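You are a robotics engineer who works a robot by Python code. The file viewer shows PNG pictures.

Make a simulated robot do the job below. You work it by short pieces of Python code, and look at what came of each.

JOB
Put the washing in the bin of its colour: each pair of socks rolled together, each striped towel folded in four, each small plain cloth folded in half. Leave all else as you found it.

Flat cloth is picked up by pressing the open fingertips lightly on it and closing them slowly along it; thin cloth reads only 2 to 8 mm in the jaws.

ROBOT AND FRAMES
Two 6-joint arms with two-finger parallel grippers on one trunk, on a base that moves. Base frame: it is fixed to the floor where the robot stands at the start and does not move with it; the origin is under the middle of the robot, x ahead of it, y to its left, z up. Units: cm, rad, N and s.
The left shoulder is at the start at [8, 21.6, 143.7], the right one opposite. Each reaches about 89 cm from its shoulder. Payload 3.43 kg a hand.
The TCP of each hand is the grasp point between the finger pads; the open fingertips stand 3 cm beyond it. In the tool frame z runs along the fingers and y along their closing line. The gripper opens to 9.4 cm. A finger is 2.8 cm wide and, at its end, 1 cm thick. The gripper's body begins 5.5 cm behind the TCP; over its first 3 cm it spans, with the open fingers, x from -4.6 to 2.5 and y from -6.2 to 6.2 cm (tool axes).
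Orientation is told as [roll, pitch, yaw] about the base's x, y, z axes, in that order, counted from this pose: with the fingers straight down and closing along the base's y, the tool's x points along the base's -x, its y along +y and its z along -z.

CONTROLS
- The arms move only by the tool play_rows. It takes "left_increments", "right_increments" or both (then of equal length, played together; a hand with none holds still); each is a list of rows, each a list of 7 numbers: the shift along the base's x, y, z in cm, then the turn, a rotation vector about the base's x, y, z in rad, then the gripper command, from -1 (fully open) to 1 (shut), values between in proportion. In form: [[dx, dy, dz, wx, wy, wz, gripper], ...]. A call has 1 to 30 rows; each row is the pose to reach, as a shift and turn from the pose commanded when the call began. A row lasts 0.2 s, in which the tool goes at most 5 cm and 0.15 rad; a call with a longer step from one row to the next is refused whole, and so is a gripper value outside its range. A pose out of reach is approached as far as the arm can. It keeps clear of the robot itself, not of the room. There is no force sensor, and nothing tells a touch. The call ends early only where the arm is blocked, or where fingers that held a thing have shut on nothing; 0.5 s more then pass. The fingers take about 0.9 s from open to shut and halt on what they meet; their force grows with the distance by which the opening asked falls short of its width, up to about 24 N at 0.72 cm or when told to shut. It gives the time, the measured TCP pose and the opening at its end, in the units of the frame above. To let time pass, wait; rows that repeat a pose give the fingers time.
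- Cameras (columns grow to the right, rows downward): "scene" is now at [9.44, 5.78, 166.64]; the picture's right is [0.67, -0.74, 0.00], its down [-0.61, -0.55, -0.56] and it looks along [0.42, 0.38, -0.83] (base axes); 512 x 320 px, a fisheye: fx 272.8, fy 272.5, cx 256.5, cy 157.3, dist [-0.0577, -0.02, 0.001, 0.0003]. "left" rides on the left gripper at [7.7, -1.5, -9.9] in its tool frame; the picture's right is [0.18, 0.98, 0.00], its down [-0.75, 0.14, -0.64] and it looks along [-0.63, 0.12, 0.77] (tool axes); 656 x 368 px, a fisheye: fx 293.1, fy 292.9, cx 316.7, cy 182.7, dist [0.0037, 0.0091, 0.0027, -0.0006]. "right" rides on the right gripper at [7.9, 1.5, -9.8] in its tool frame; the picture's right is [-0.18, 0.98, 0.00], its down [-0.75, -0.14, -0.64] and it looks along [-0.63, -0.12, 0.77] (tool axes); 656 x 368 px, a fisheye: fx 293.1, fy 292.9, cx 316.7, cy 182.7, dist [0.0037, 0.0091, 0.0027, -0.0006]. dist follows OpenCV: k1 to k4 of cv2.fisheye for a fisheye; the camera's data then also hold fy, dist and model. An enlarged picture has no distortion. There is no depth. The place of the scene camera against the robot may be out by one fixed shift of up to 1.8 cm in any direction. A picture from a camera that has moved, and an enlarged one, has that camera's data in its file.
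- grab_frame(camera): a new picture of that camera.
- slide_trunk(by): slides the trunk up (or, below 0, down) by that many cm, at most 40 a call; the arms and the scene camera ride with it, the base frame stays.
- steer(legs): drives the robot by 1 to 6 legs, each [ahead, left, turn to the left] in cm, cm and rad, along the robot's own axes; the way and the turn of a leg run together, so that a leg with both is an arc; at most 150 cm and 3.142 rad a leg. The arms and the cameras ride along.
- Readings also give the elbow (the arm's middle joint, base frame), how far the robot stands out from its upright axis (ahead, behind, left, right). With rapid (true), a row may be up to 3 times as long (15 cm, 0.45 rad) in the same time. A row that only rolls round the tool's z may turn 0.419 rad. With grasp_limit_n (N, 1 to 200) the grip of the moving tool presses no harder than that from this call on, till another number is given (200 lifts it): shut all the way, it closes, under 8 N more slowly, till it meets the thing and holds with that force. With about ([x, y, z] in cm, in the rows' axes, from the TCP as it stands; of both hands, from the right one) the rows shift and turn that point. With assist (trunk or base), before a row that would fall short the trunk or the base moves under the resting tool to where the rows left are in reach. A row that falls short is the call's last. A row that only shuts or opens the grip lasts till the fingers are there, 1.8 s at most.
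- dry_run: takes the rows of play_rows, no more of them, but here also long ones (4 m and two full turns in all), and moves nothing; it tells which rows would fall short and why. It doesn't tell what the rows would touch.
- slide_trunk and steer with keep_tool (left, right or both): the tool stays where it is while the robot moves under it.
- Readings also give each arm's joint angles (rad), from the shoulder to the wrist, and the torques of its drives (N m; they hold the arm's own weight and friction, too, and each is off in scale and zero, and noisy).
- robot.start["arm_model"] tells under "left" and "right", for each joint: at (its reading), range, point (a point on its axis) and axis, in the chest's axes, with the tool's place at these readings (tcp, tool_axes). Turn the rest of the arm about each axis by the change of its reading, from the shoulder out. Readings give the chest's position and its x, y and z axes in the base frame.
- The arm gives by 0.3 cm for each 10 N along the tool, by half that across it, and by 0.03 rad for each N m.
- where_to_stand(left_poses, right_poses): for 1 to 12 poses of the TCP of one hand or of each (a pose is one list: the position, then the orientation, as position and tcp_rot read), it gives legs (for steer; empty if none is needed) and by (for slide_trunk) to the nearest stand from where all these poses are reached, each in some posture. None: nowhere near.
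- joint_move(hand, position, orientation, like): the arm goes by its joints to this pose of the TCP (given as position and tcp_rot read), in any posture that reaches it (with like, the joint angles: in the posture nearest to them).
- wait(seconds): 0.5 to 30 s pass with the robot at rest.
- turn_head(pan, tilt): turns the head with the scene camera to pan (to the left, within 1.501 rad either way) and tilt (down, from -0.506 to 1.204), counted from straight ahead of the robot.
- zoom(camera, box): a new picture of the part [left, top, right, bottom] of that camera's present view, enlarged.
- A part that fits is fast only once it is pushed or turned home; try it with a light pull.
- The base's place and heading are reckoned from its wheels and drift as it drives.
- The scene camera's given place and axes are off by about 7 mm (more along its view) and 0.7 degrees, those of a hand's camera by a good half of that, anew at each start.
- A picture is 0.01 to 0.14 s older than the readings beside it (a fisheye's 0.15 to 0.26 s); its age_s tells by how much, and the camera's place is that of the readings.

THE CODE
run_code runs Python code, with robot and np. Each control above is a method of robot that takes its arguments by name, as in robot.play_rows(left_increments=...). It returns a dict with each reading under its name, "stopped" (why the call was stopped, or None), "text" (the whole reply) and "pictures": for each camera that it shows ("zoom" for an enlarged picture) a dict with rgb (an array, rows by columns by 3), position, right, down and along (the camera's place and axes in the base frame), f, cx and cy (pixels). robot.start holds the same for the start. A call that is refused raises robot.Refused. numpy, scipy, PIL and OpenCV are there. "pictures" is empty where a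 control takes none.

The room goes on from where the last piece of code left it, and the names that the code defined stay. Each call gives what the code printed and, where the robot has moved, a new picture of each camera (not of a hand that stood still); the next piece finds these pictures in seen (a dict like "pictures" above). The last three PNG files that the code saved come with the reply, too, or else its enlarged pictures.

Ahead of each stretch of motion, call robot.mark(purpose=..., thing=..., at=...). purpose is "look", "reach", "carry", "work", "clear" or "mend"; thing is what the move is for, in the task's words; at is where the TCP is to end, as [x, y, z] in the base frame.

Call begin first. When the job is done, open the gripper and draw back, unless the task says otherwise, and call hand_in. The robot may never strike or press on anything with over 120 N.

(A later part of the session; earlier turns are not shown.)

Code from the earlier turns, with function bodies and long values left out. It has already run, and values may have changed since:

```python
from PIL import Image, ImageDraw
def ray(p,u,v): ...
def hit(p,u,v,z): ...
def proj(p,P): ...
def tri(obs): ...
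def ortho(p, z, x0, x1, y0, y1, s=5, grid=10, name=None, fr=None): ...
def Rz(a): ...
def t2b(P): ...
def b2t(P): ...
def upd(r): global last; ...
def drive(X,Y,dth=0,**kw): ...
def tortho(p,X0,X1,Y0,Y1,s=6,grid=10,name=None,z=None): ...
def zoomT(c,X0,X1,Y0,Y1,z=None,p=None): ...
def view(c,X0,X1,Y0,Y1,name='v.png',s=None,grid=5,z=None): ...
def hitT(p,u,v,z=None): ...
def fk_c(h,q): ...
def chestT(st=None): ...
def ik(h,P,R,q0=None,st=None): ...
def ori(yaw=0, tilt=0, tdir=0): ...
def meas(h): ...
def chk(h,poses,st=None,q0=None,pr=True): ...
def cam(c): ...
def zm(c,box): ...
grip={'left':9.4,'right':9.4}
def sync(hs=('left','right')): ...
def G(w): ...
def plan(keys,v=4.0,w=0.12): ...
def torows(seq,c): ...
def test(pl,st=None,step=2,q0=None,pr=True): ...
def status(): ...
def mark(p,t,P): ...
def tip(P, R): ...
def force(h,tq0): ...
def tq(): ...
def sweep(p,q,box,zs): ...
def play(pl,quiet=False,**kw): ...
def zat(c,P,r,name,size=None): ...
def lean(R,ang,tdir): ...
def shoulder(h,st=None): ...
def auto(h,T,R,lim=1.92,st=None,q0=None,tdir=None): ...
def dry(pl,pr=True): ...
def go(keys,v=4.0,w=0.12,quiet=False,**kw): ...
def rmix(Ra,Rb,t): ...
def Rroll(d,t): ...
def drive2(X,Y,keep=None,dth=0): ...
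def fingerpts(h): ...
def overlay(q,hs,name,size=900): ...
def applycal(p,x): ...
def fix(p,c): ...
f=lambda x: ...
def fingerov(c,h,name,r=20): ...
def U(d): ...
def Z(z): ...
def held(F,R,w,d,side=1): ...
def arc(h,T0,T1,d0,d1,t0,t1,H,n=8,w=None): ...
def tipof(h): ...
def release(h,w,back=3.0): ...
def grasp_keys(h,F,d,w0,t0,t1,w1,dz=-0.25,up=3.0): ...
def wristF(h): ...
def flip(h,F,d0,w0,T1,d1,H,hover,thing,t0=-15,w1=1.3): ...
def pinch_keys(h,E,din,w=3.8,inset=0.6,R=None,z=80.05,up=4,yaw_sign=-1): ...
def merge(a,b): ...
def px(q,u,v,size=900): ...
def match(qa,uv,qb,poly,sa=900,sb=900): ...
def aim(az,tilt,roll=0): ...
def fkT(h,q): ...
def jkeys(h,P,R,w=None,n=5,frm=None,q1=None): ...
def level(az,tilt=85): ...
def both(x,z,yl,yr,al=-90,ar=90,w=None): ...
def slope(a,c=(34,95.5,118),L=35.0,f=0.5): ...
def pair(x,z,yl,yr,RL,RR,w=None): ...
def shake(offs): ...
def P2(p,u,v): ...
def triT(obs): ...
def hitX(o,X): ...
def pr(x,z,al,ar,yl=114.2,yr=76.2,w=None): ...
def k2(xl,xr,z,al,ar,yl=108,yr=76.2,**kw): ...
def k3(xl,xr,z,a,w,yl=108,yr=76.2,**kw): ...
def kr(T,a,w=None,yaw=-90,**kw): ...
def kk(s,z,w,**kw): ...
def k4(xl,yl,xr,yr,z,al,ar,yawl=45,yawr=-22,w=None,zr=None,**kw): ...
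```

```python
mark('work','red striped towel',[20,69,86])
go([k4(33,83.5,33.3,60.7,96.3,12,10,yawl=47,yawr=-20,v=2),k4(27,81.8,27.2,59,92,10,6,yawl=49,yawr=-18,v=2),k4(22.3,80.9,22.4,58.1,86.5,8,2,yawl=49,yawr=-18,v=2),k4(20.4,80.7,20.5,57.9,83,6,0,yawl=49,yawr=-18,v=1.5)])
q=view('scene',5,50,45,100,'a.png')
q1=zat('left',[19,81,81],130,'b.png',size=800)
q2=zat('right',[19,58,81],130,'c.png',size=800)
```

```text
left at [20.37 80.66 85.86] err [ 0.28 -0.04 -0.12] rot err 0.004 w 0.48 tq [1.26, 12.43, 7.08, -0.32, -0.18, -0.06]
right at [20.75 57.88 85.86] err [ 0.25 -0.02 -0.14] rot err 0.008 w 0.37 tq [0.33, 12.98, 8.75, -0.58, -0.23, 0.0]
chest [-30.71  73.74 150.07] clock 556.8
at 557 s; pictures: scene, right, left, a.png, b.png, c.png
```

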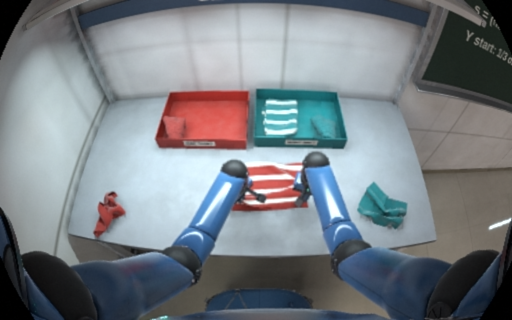

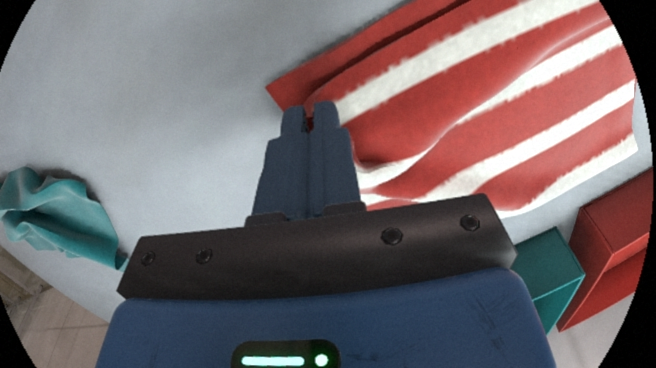

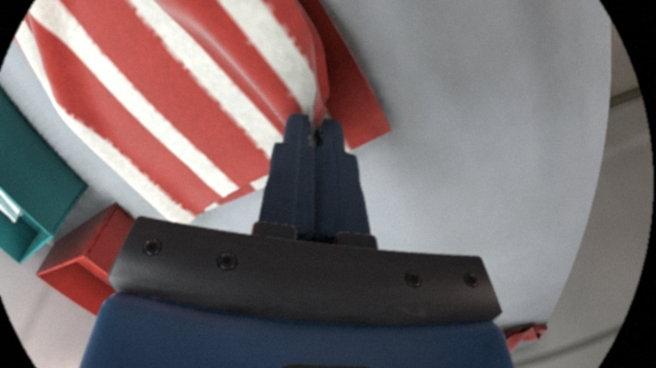

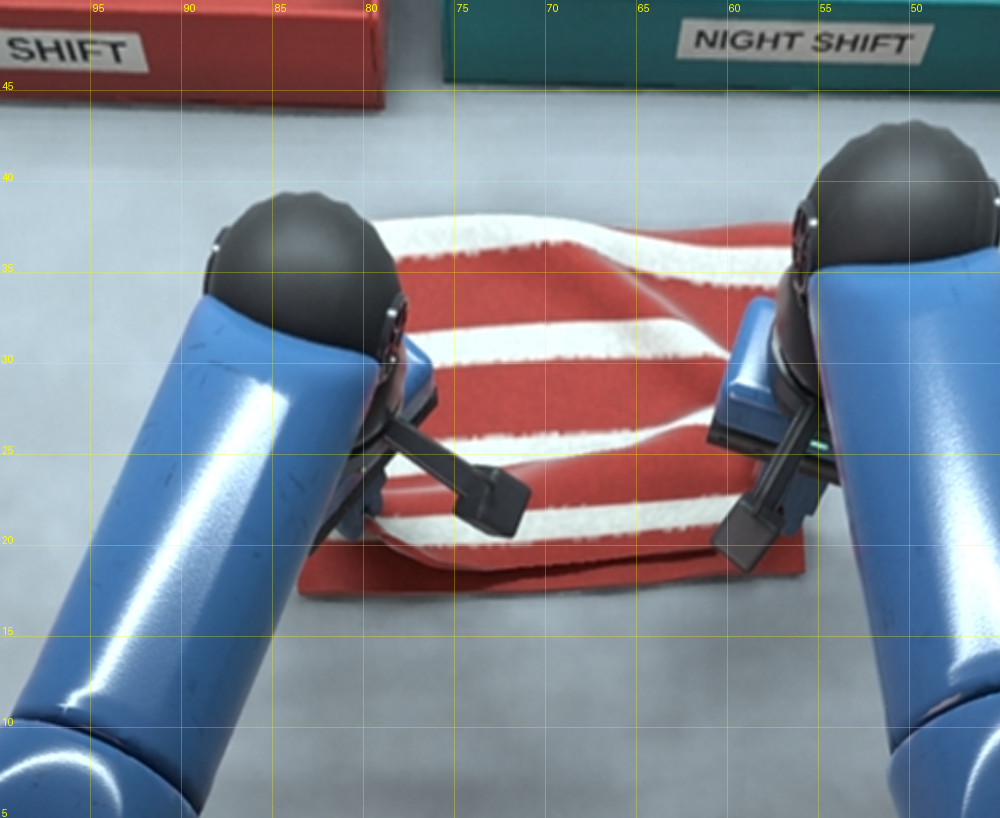

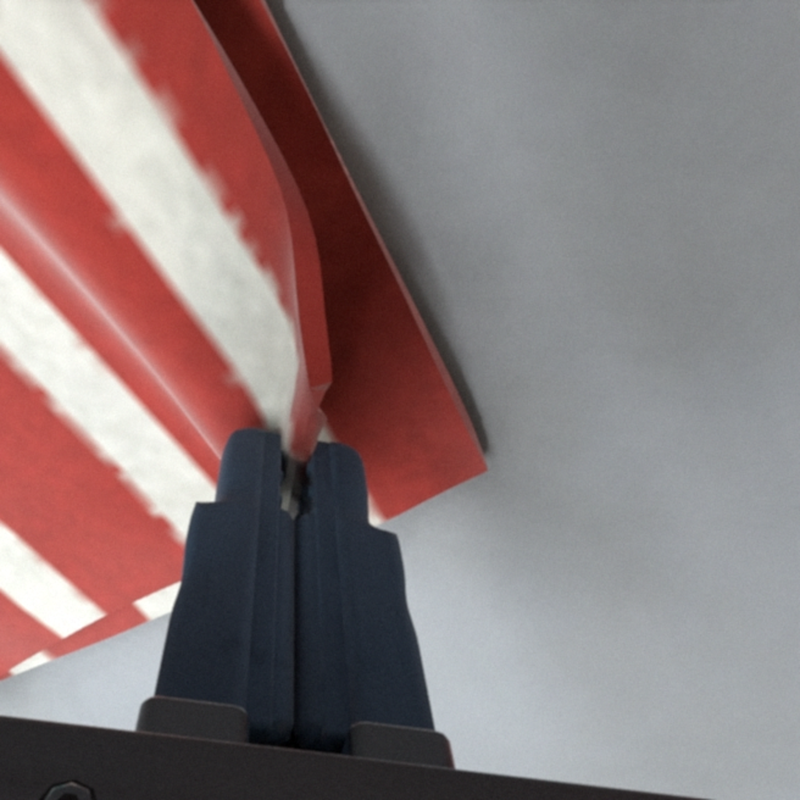

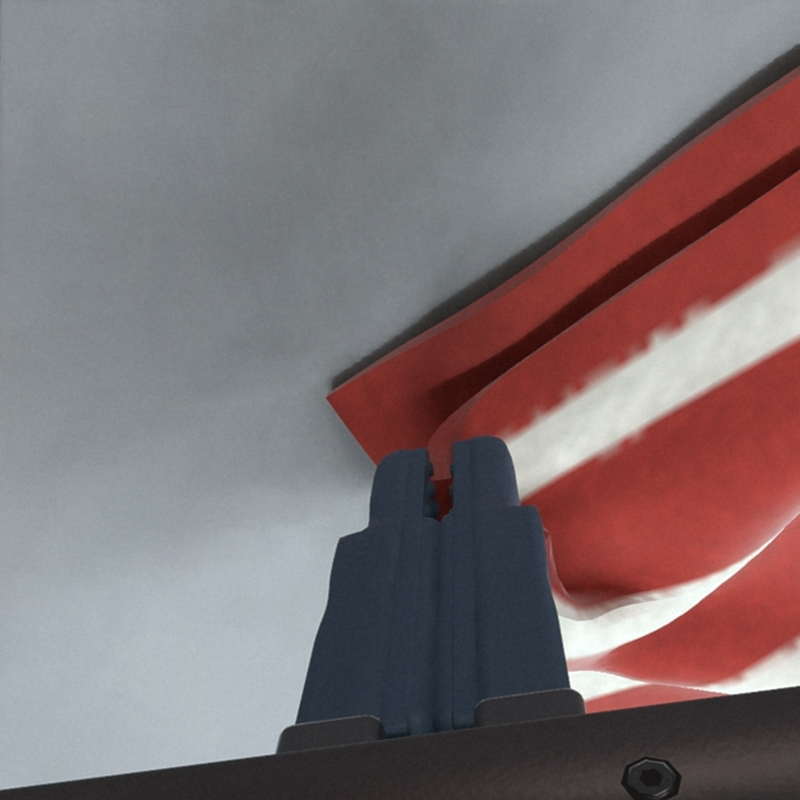

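```python
upd(robot.slide_trunk(by=-10,keep_tool='both'));sync()
go([k4(21.5,80.8,24.5,58.1,85,4,-14,yawl=49,yawr=-18,zr=88.5,v=1.5),k4(21.3,80.8,23,58.0,84.5,2,-28,yawl=49,yawr=-18,zr=86.5,v=1.5),k4(20.0,80.7,20.0,57.9,82.5,0,-28,yawl=49,yawr=-18,zr=83.2,v=1.5)],w=0.1)
q=view('scene',5,50,45,100,'a.png')
Image.fromarray(cam('left')['rgb']).resize((1312,736),Image.LANCZOS).save('b.png')
Image.fromarray(cam('right')['rgb']).resize((1312,736),Image.LANCZOS).save('c.png')
```

```text
left at [20.   80.72 85.48] err [ 0.    0.02 -0.02] rot err 0.004 w 0.48 tq [0.9, 11.82, 6.67, -0.38, -0.26, 0.02]
right at [21.4  57.84 85.82] err [-0.   -0.06 -0.03] rot err 0.004 w 0.37 tq [1.26, 17.84, 7.56, -0.64, -0.91, -0.06]
chest [-30.75  73.74 140.36] clock 561.4
at 561 s; pictures: scene, right, left, a.png, b.png, c.png
```

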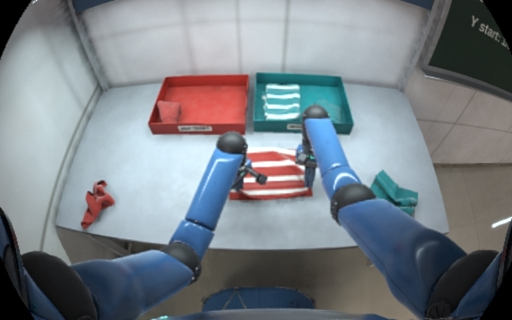

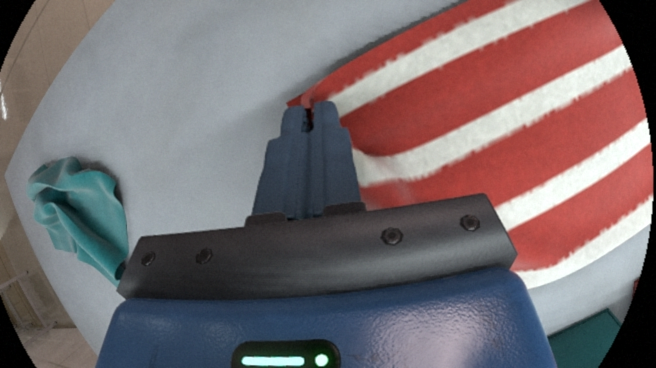

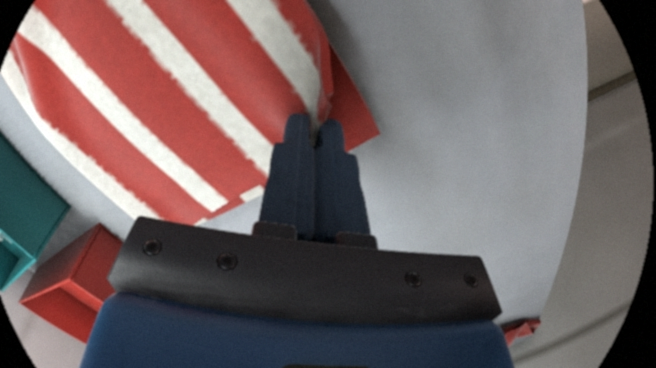

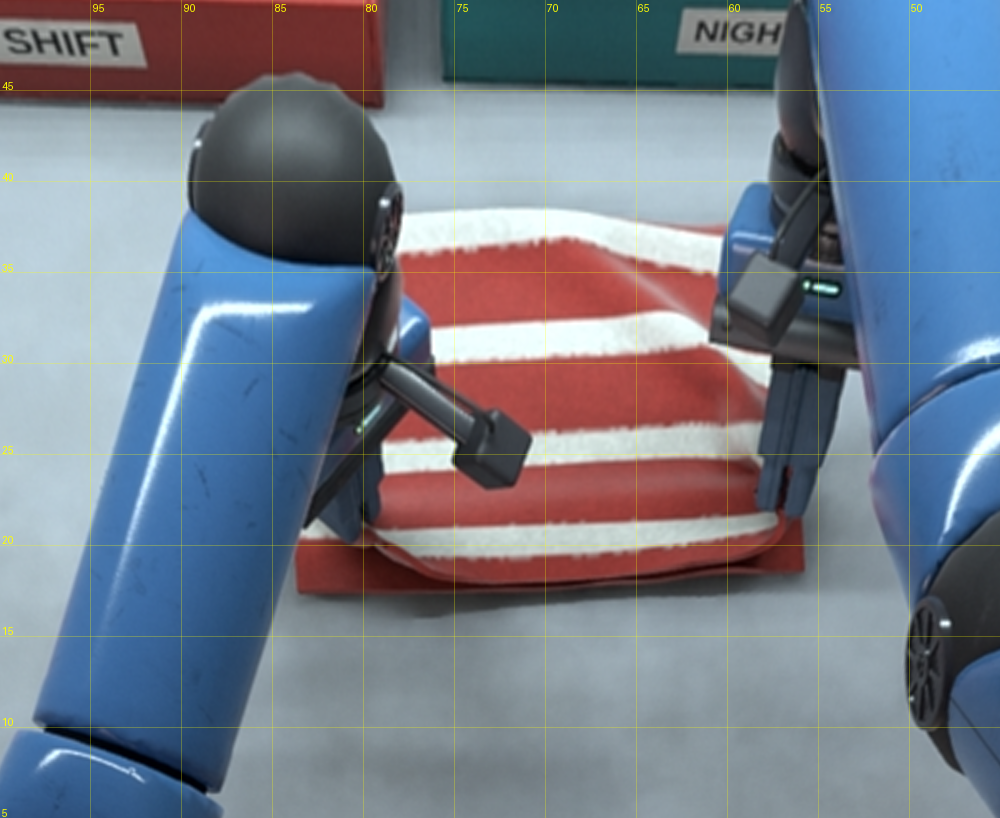

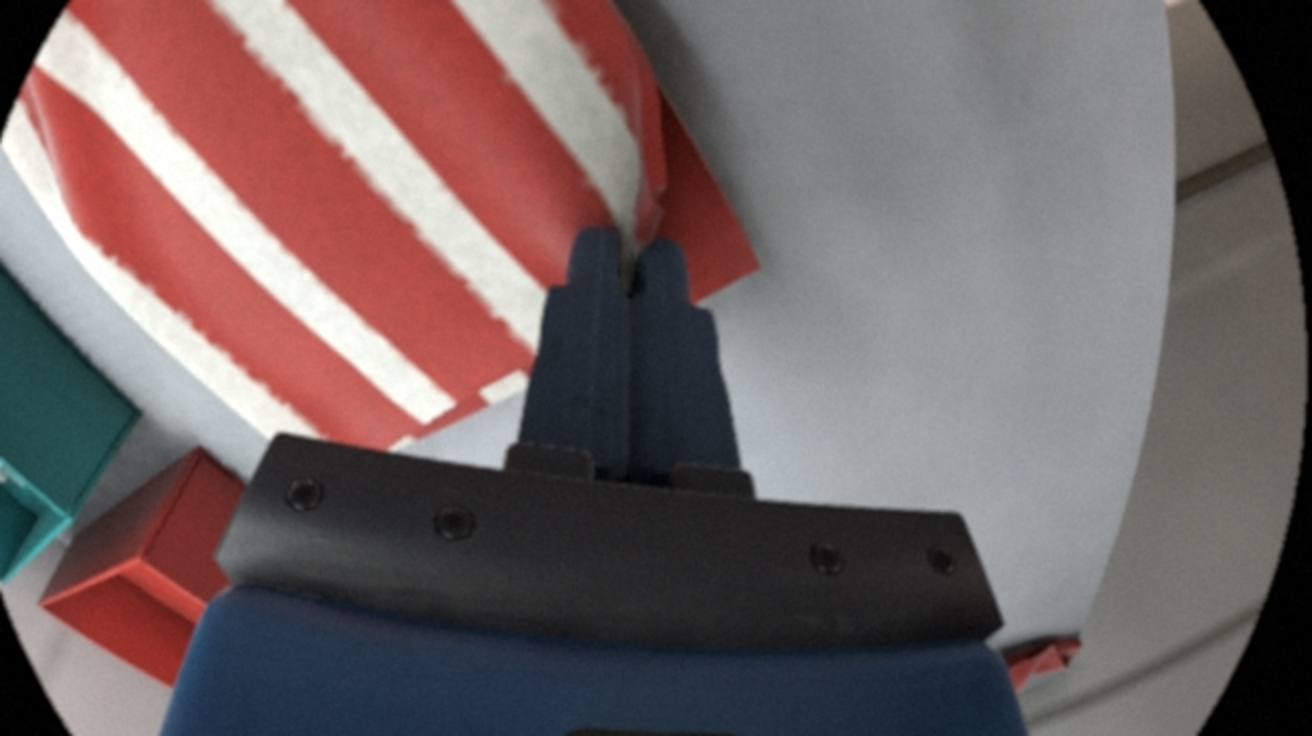

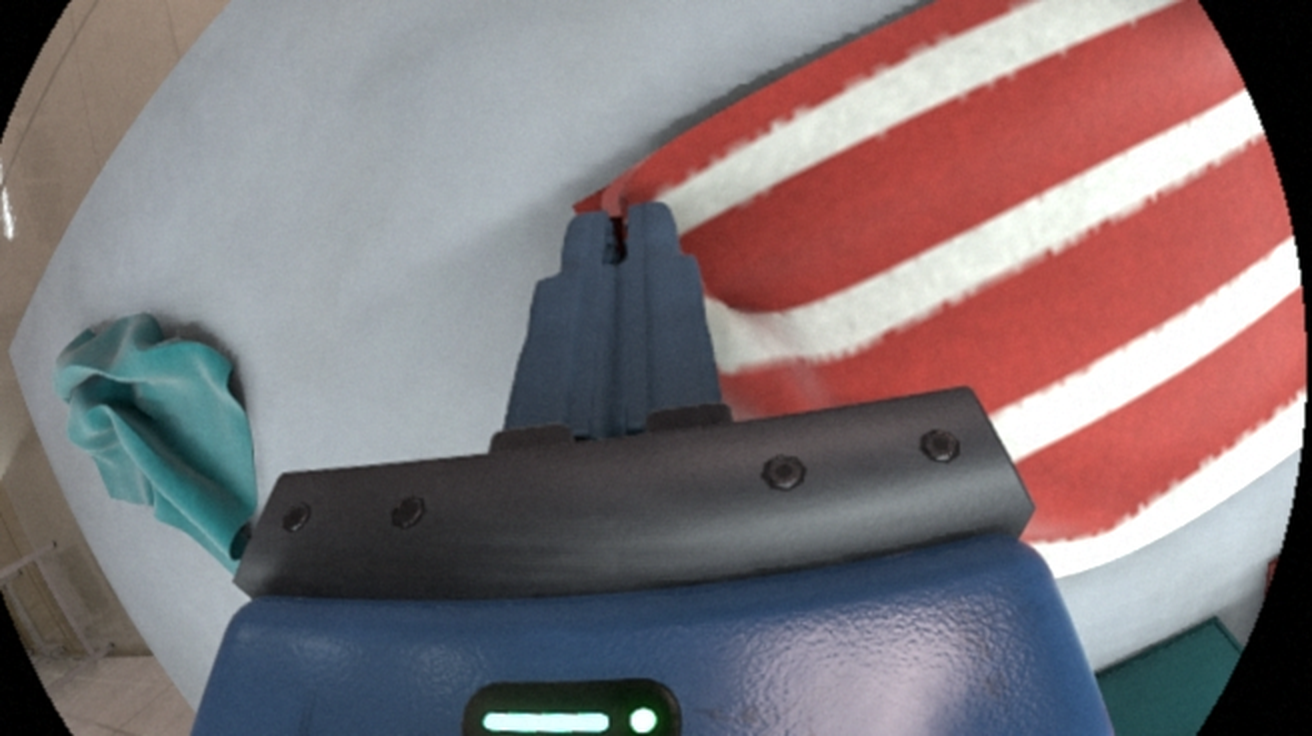

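```python
mark('clear','red striped towel',[20,69,95])
go([k4(20.0,80.7,20.0,57.9,82.9,0,-28,yawl=49,yawr=-18,zr=83.4,w=3.5,n=3),{'n':1},k4(19.5,82,20,56,87,0,-18,yawl=49,yawr=-18,zr=88,w=3.5,v=2),k4(20,88,20,46,92,6,8,yawl=25,yawr=-18,zr=96,w=5,v=3)])
q=view('scene',5,50,45,100,'a.png')
```

```text
right hand would fall short: row 6, 7, 8, 9, 10, 11 (row 6: joint 5 at its end (1 is at the shoulder); short by 0.6 cm and 0.017 rad; another posture of the arm reaches the last pose; with assist the robot looks for a place from which the rows are in reach)
left 11 rows; short: [] 
   min [-0.33  0.19  1.41 -0.02 -1.9   0.61] max [-0.18  0.27  1.81  0.   -1.68  1.18]
right 11 rows; short: [(6, 1.1), (8, 0.9)] 
   min [-0.11  0.21  0.83 -0.   -2.01  0.17] max [ 0.15  0.59  1.92  0.05 -1.91  0.43]
Traceback (most recent call last):
  File "code156", line 2, in <module>
    go([k4(20.0,80.7,20.0,57.9,82.9,0,-28,yawl=49,yawr=-18,zr=83.4,w=3.5,n=3),{'n':1},k4(19.5,82,20,56,87,0,-18,yawl=49,yawr=-18,zr=88,w=3.5,v=2),k4(20,88,20,46,92,6,8,yawl=25,yawr=-18,zr=96,w=5,v=3)])
    ~~^^^^^^^^^^^^^^^^^^^^^^^^^^^^^^^^^^^^^^^^^^^^^^^^^^^^^^^^^^^^^^^^^^^^^^^^^^^^^^^^^^^^^^^^^^^^^^^^^^^^^^^^^^^^^^^^^^^^^^^^^^^^^^^^^^^^^^^^^^^^^^^^^^^^^^^^^^^^^^^^^^^^^^^^^^^^^^^^^^^^^^^^^^^^^^^^^^^
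  File "code35", line 6, in go
    print(r['text']);test(pl);raise Exception('not played')
                              ^^^^^^^^^^^^^^^^^^^^^^^^^^^^^
Exception: not played
at 561 s; pictures: scene
```

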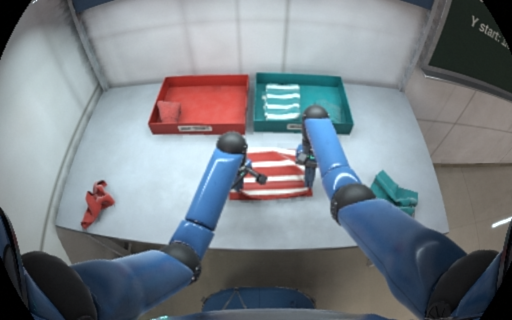

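```python
go([k4(20.0,80.7,20.0,57.9,82.9,0,-26,yawl=49,yawr=-18,zr=83.4,w=3.5,n=3),{'n':1},k4(19.5,82,20,56,87,0,-8,yawl=49,yawr=-18,zr=87.5,w=3.5,v=2),k4(20,88,20,46,92,6,16,yawl=25,yawr=-18,zr=96,w=5,v=3)])
q=view('scene',5,50,45,100,'a.png')
```

```text
left at [19.75 87.97 94.88] err [ 0.06 -0.03 -0.1 ] rot err 0.008 w 5.04 tq [0.13, 11.99, 6.97, 0.0, 0.14, -0.02]
right at [19.21 45.96 98.86] err [ 0.04 -0.04 -0.02] rot err 0.007 w 5.03 tq [0.0, 11.01, 8.52, -0.06, 0.4, -0.04]
chest [-30.74  73.75 140.35] clock 564.6
at 565 s; pictures: scene, right, left, a.png
```

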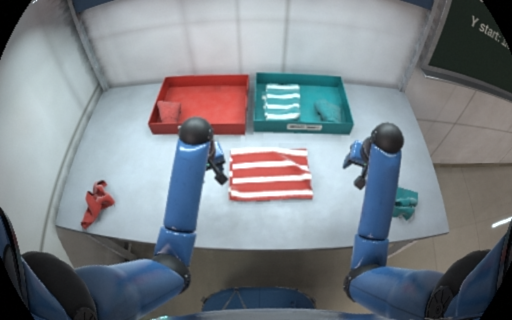

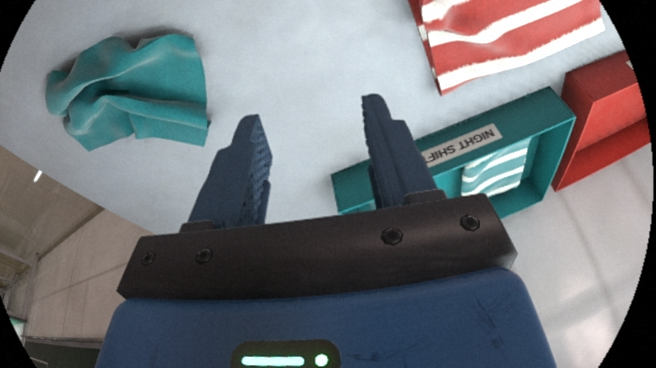

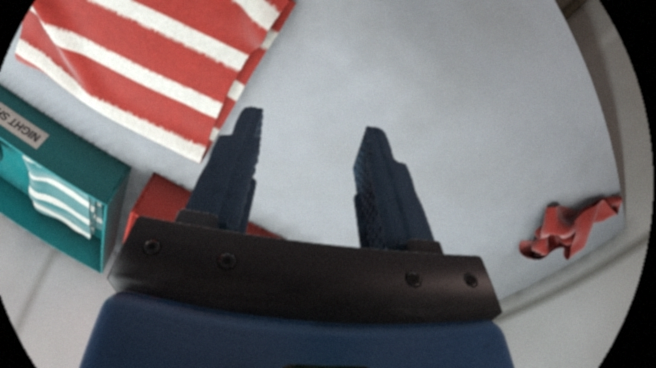

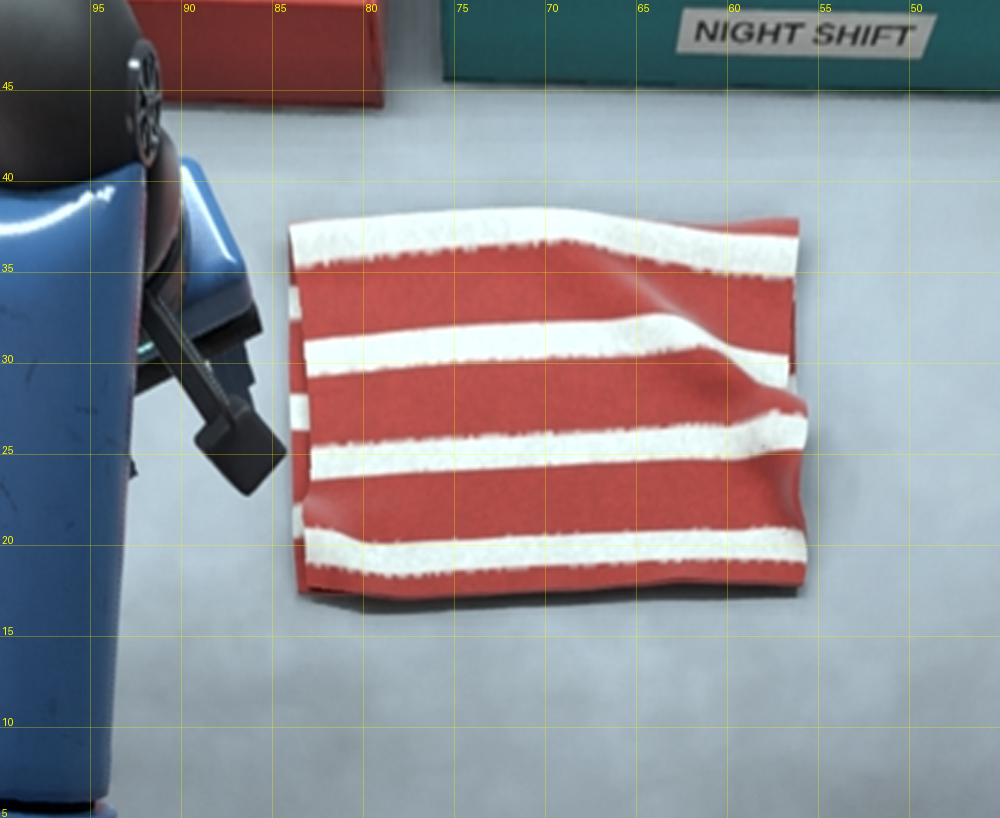

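```python
mark('reach','red striped towel',[27.5,70,83.3])
drive2(-22,74)
q=view('scene',10,45,50,90,'a.png',z=80.6)
R=ori(1.5)
go([{'left':(tip([27.3,70,87],R),R,7.0)}])
q1=view('left',14,42,52,88,'b.png',z=80.6,grid=2)
```

```text
left at [28.35 88.43 94.91] err [0. 0. 0.] rot err 0.000 w 5.04 tq [0.41, 11.59, 7.07, 0.03, 0.1, -0.04]
right at [28.13 46.42 98.82] err [0. 0. 0.] rot err 0.000 w 5.03 tq [0.1, 10.84, 8.62, -0.07, 0.33, -0.06]
chest [-21.97  73.92 140.35] clock 567.1
left at [27.26 69.95 89.99] err [-0.04 -0.05 -0.01] rot err 0.005 w 7.0 tq [0.67, 14.8, 7.27, 0.16, 0.07, -0.08]
right at [28.08 46.43 98.85] err [-0.05  0.    0.03] rot err 0.001 w 5.03 tq [0.14, 10.9, 8.58, 0.0, 0.36, -0.06]
chest [-22.04  73.93 140.35] clock 568.7
at 569 s; pictures: scene, right, left, a.png, b.png
```

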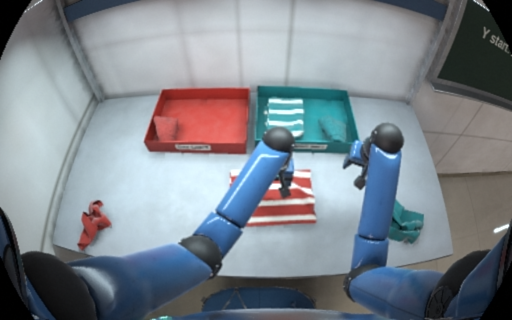

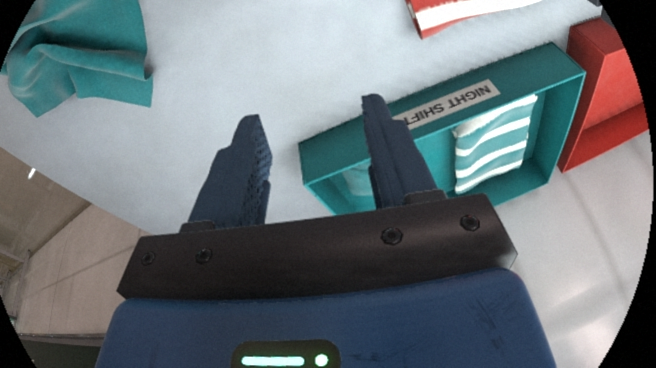

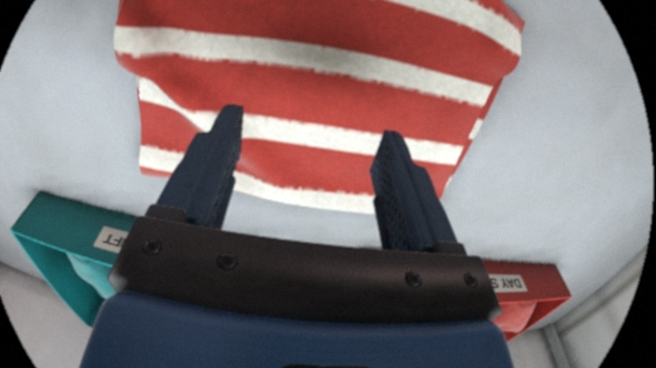

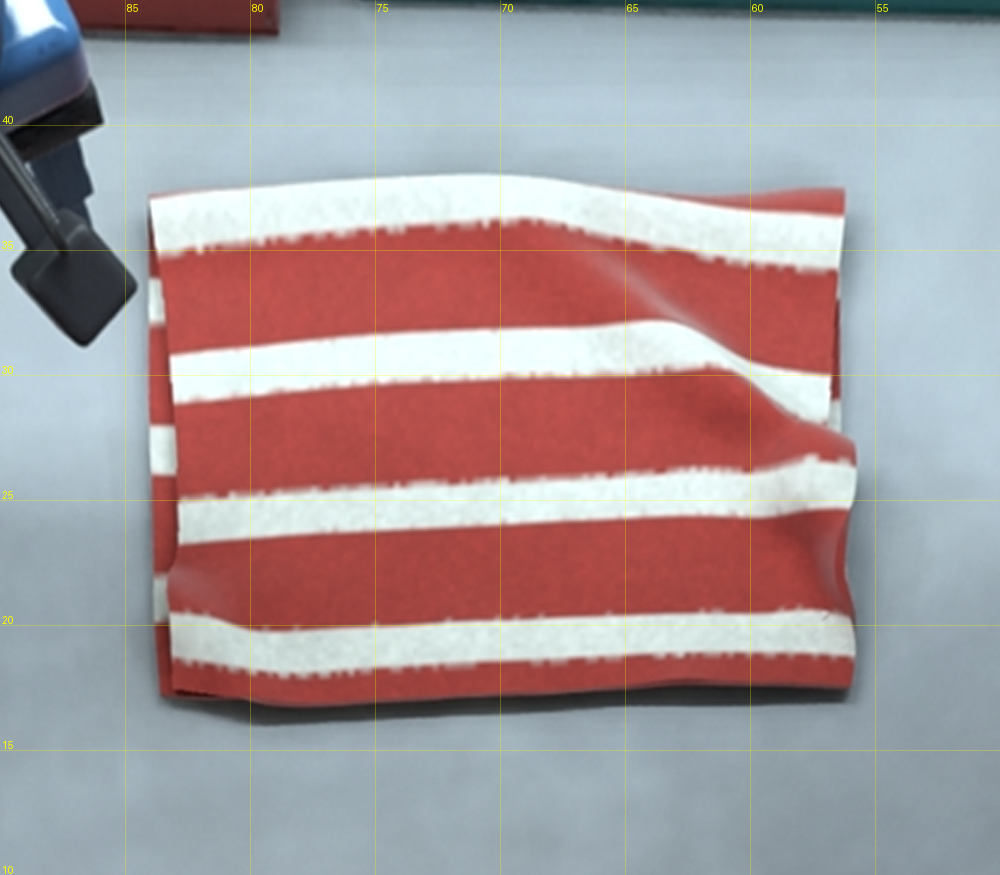

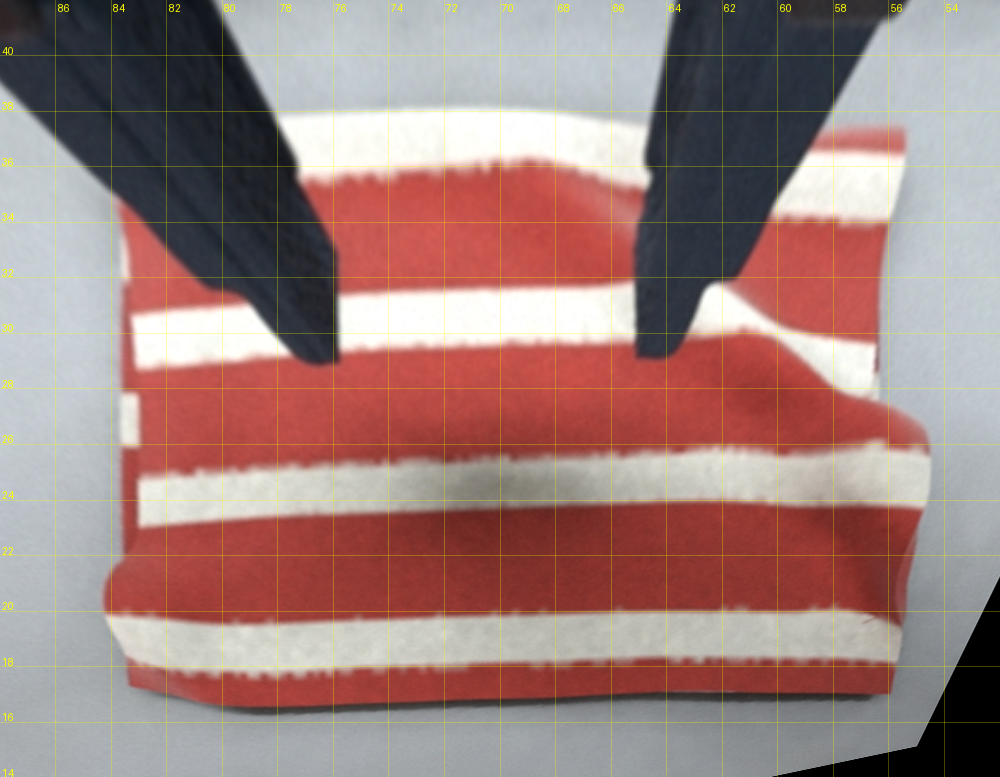

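```python
Rl0=lean(ori(180),9,0);Rr0=lean(ori(0),16,180)
def ridge(C,phi,p=0,w=None,half=6.1,**kw):
    C=np.array(C,float);o={}
    for h,R0_,s in(('left',Rl0,1),('right',Rr0,-1)):
        R=lean(Rz(np.radians(phi))@R0_,p,phi+90);o[h]=(tip(C+s*half*U(phi),R),R,w)
    return dict(o,**kw)
path=[([27.2,70,80.5],1.5,0),([27.2,70,90],10,0),([30,73,96],45,10),([36,76,101],90,35),([60,76,101],90,55),([73,76,94],90,70),([62,76,84],90,55)]
for st in [(-22,74,140),(-22,74,132),(-22,74,120)]:
    print(st);qq={'left':None,'right':None}
    qq['left']=[-0.5,0.5,0,1.2,0,-1.7,-2.6]
    for C,phi,p in path:
        k=ridge(C,phi,p);o=[]
        for h in('left','right'):
            q_,e=ik(h,k[h][0],k[h][1],qq[h],st);qq[h]=q_;o.append((np.round(q_[[0,1,3,4,5,6]],2).tolist(),round(float(e),1)))
        print('  ',C,o)
```

```text
(-22, 74, 140)
   [27.2, 70, 80.5] [([-0.46, 0.75, 0.54, 0.07, -1.43, -2.67], 0.0), ([-0.54, -0.06, 1.73, -0.14, -1.43, 0.52], 0.0)]
   [27.2, 70, 90] [([-0.44, 0.62, 1.08, 0.09, -1.83, -2.51], 0.0), ([-0.49, -0.05, 2.02, -0.09, -1.7, 0.29], 0.0)]
   [30, 73, 96] [([-0.26, 0.46, 1.54, 0.24, -1.92, -2.02], 0.0), ([-0.42, 0.08, 2.06, -0.06, -1.82, -0.41], 0.0)]
   [36, 76, 101] [([-0.26, 0.17, 2.01, 0.01, -1.55, -1.36], 0.0), ([-0.29, 0.18, 1.98, 0.11, -1.5, -1.34], 0.0)]
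   [60, 76, 101] [([-0.18, 0.62, 1.13, 0.02, -0.77, -1.48], 0.0), ([-0.2, 0.64, 1.07, 0.18, -0.74, -1.59], 0.0)]
   [73, 76, 94] [([-0.15, 0.95, 0.22, -0.01, 0.03, -1.51], 7.7), ([-0.17, 0.94, 0.26, 1.49, -0.1, -3.0], 8.5)]
   [62, 76, 84] [([-0.17, 0.83, 0.22, 0.18, -0.09, -1.65], 3.5), ([-0.19, 0.84, 0.22, 0.98, -0.13, -2.44], 4.3)]
(-22, 74, 132)
   [27.2, 70, 80.5] [([-0.46, 0.65, 0.97, 0.07, -1.77, -2.65], 0.0), ([-0.54, -0.04, 1.96, -0.14, -1.68, 0.48], 0.0)]
   [27.2, 70, 90] [([-0.44, 0.67, 1.23, 0.1, -2.01, -2.49], 1.2), ([-0.49, 0.05, 2.19, -0.09, -1.97, 0.27], 0.0)]
   [30, 73, 96] [([-0.26, 0.52, 1.63, 0.26, -2.01, -1.97], 2.9), ([-0.42, 0.18, 2.18, -0.06, -2.01, -0.43], 1.4)]
   [36, 76, 101] [([-0.26, 0.3, 2.12, 0.01, -1.8, -1.36], 0.0), ([-0.29, 0.31, 2.09, 0.11, -1.74, -1.32], 0.0)]
   [60, 76, 101] [([-0.18, 0.66, 1.3, 0.01, -0.99, -1.48], 0.0), ([-0.2, 0.68, 1.26, 0.14, -0.96, -1.54], 0.0)]
   [73, 76, 94] [([-0.15, 1.04, 0.22, 0.26, -0.05, -1.78], 4.1), ([-0.17, 1.04, 0.22, 1.22, -0.11, -2.73], 4.8)]
   [62, 76, 84] [([-0.17, 1.01, 0.03, 0.21, -0.08, -1.69], 0.7), ([-0.19, 0.99, 0.09, 0.91, -0.16, -2.36], 0.0)]
(-22, 74, 120)
   [27.2, 70, 80.5] [([-0.46, 0.73, 1.16, 0.08, -2.01, -2.62], 2.6), ([-0.54, 0.08, 2.2, -0.15, -2.01, 0.43], 1.1)]
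   [27.2, 70, 90] [([-0.44, 0.95, 0.95, 0.11, -2.01, -2.48], 8.4), ([-0.49, 0.1, 2.35, -0.11, -2.01, 0.24], 7.2)]
   [30, 73, 96] [([-0.26, 0.66, 1.65, 0.32, -2.01, -1.91], 10.1), ([-0.42, 0.26, 2.3, -0.08, -2.01, -0.45], 9.3)]
   [36, 76, 101] [([-0.26, 0.52, 2.18, 0.01, -2.01, -1.36], 2.8), ([-0.29, 0.54, 2.16, 0.12, -2.01, -1.28], 1.6)]
   [60, 76, 101] [([-0.18, 0.8, 1.44, 0.01, -1.27, -1.47], 0.0), ([-0.2, 0.82, 1.4, 0.12, -1.23, -1.5], 0.0)]
   [73, 76, 94] [([-0.15, 1.18, 0.27, 0.08, -0.22, -1.6], 0.0), ([-0.17, 1.2, 0.22, 0.58, -0.22, -2.09], 0.8)]
   [62, 76, 84] [([-0.17, 0.69, 1.08, 0.02, -0.81, -1.49], 0.0), ([-0.18, 1.19, 0.03, 0.5, -0.3, -1.94], 5.1)]
at 569 s; pictures: none, as the robot has not moved
```

```python
mark('reach','red striped towel',[27.2,70,83.5])
C=np.array([27.3,70.05,80.55])
Ra=lean(ori(-80),2,0)
k1={'left':(tip([31,70.1,87],Ra),Ra,7.0),'right':(tip([21,56,91],Rr0),Rr0,6.5)}
ks=[k1,ridge(C+Z(4),1.5,w=6.6),ridge(C,1.5,w=6.6,n=3),{'n':1},ridge(C,1.5,w=0,n=8),{'n':2}]
pl=plan(ks,w=0.14);print(len(pl['left']))
go(pl)
q=view('scene',10,45,50,90,'a.png',z=80.6)
Image.fromarray(cam('left')['rgb']).resize((1312,736),Image.LANCZOS).save('b.png')
Image.fromarray(cam('right')['rgb']).resize((1312,736),Image.LANCZOS).save('c.png')
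```

```text
37
left hand would fall short: row 19, 20, 21, 22, 23, 24, 25, 26, 27, 28, 29, 30 (row 19: joint 6 at its end (1 is at the shoulder); short by 0.2 cm and 0.611 rad; another posture of the arm reaches the last pose; with assist the robot looks for a place from which the rows are in reach)
left 37 rows; short: [] 
   min [-0.55  0.39  0.48  0.   -1.76 -2.68] max [-0.46  0.78  1.37  0.08 -1.39  0.43]
right 37 rows; short: [] 
   min [-0.54 -0.15  1.72 -0.14 -1.85  0.11] max [ 0.15  0.08  2.16  0.04 -1.42  0.52]
Traceback (most recent call last):
  File "code160", line 7, in <module>
    go(pl)
    ~~^^^^
  File "code35", line 6, in go
    print(r['text']);test(pl);raise Exception('not played')
                              ^^^^^^^^^^^^^^^^^^^^^^^^^^^^^
Exception: not played
at 569 s; pictures: scene
```

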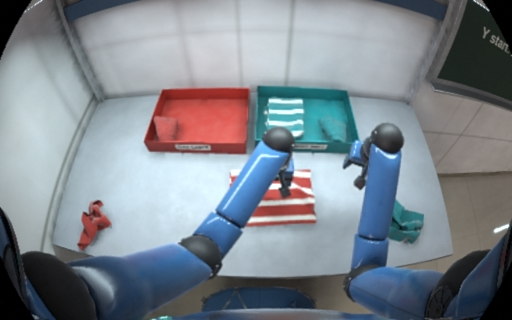

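```python
a={h:v[:15] for h,v in pl.items()};b={h:v[15:] for h,v in pl.items()}
go(a,quiet=True);go(b)
q=view('scene',10,45,50,90,'a.png',z=80.6)
Image.fromarray(cam('left')['rgb']).resize((1312,736),Image.LANCZOS).save('b.png')
Image.fromarray(cam('right')['rgb']).resize((1312,736),Image.LANCZOS).save('c.png')
```

```text
STOPPED stopped in row 17 (right hand): the held thing left the tool; the commanded pose is now the measured one
['stopped in row 17 (right hand): the held thing left the tool; the commanded pose is now the measured one']
left at [33.9  70.07 83.92] err [ 0.03 -0.16  0.41] rot err 0.010 w 2.12 tq [0.19, 18.95, 5.86, 0.06, 0.21, -0.1]
right at [20.42 69.96 84.  ] err [0.04 0.09 0.57] rot err 0.007 w 2.38 tq [0.15, 7.32, 7.81, -0.21, 0.2, -0.06]
chest [-22.1   73.93 140.34] clock 578.6
Traceback (most recent call last):
  File "code161", line 2, in <module>
    go(a,quiet=True);go(b)
                     ~~^^^
  File "code35", line 7, in go
    return play(pl,quiet=quiet,**kw)
  File "code18", line 15, in play
    status();sync(list(pl));raise Exception('path ended early at chunk %d'%i)
                            ^^^^^^^^^^^^^^^^^^^^^^^^^^^^^^^^^^^^^^^^^^^^^^^^^
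Exception: path ended early at chunk 0
at 579 s; pictures: scene, right, left
```

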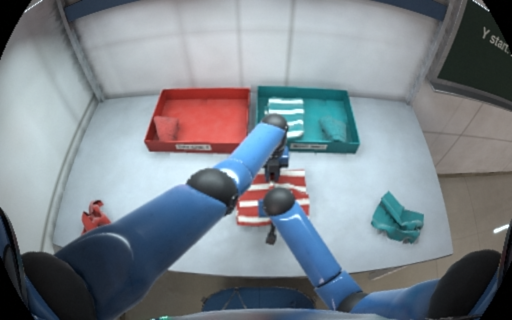

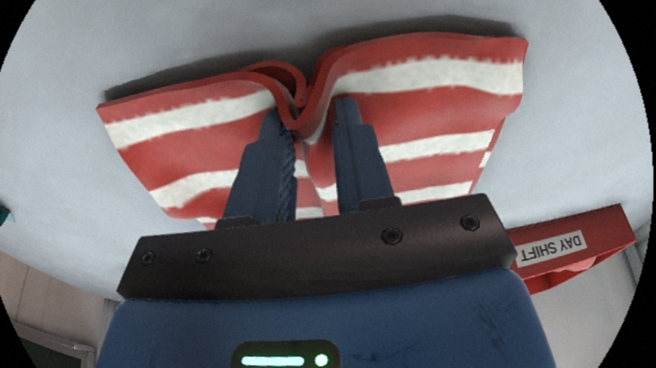

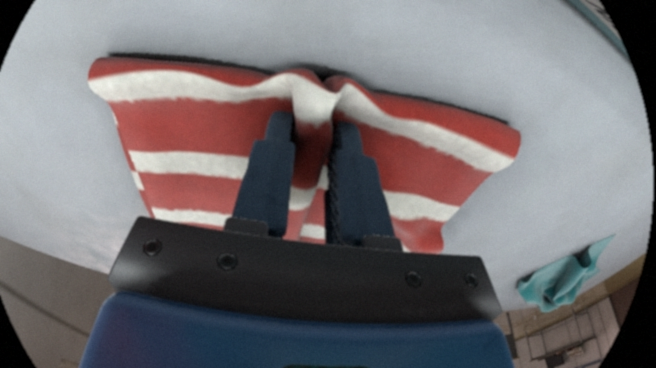

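```python
grip['left']=1.6;grip['right']=1.6
go([ridge(C,1.5,w=0,n=1),{'n':3}])
q1=zat('left',tipof('left'),90,'b.png',size=700)
q2=zat('right',tipof('right'),90,'c.png',size=700)
```

```text
left at [33.88 70.18 83.81] err [ 0.01 -0.05  0.3 ] rot err 0.010 w 1.32 tq [0.55, 15.14, 4.2, -0.02, 0.26, -0.05]
right at [20.44 69.93 83.85] err [0.07 0.06 0.42] rot err 0.005 w 1.06 tq [-0.34, 2.41, 2.56, 0.42, -0.85, -0.06]
chest [-22.27  73.94 140.36] clock 580.3
at 581 s; pictures: scene, right, left, b.png, c.png
```

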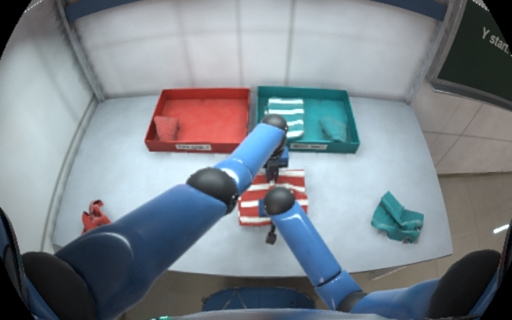

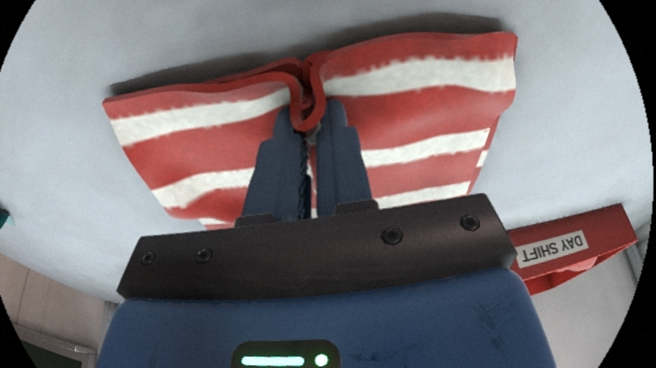

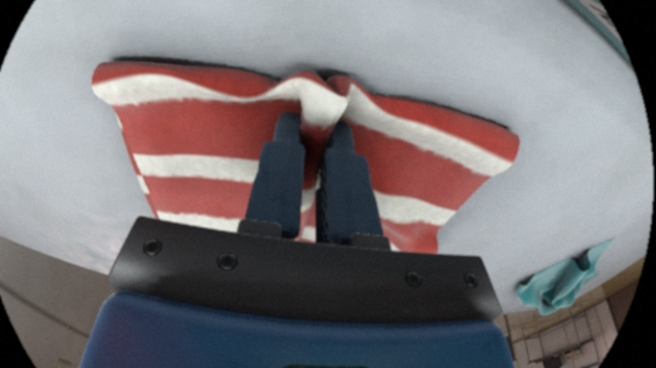

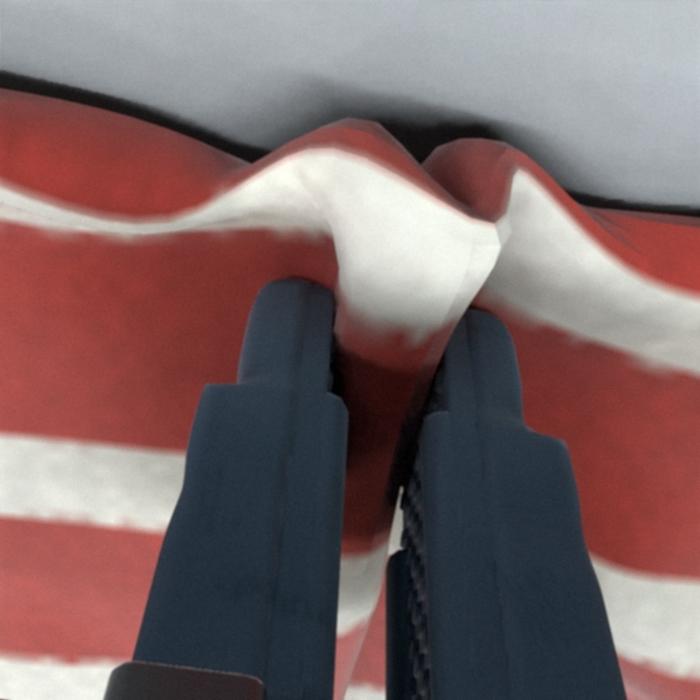

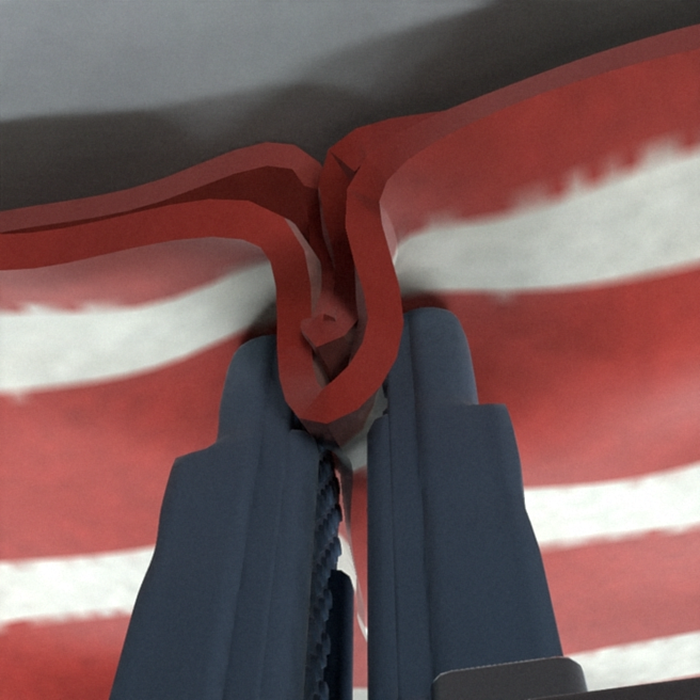

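```python
mark('carry','red striped towel',[36,92.5,103])
go([ridge([27.3,70,86],3,v=2),ridge([27.5,70.3,91.5],12,v=2),ridge([30,73,97],48,12,v=2),ridge([36,75,101],90,38,v=2)],w=0.1)
drive2(-22,91.3)
qs=zat('scene',[36,92,95],60,'a.png',size=900)
Image.fromarray(cam('left')['rgb']).resize((1312,736),Image.LANCZOS).save('b.png')
Image.fromarray(cam('right')['rgb']).resize((1312,736),Image.LANCZOS).save('c.png')
print(tipof('left'),tipof('right'))
```

```text
left at [ 34.14  81.6  103.19] err [-0.04  0.03 -0.14] rot err 0.006 w 0.85 tq [0.96, 11.63, 7.24, -0.44, 0.78, 0.04]
right at [ 34.26  68.04 103.09] err [ 0.03 -0.03 -0.18] rot err 0.002 w 0.91 tq [0.73, 11.02, 9.72, -0.63, 0.96, -0.14]
chest [-22.02  73.91 140.35] clock 585.2
left at [ 34.23  97.92 103.2 ] err [0. 0. 0.] rot err 0.000 w 0.85 tq [1.32, 11.42, 7.56, -0.42, 0.8, 0.04]
right at [ 34.14  84.4  103.11] err [0. 0. 0.] rot err 0.000 w 0.91 tq [0.82, 11.65, 9.48, -0.38, 0.98, -0.18]
chest [-22.07  90.91 140.35] clock 587.8
[ 36.04  97.42 100.86] [ 35.91  85.2  100.83]
at 588 s; pictures: scene, right, left, a.png, b.png, c.png
```

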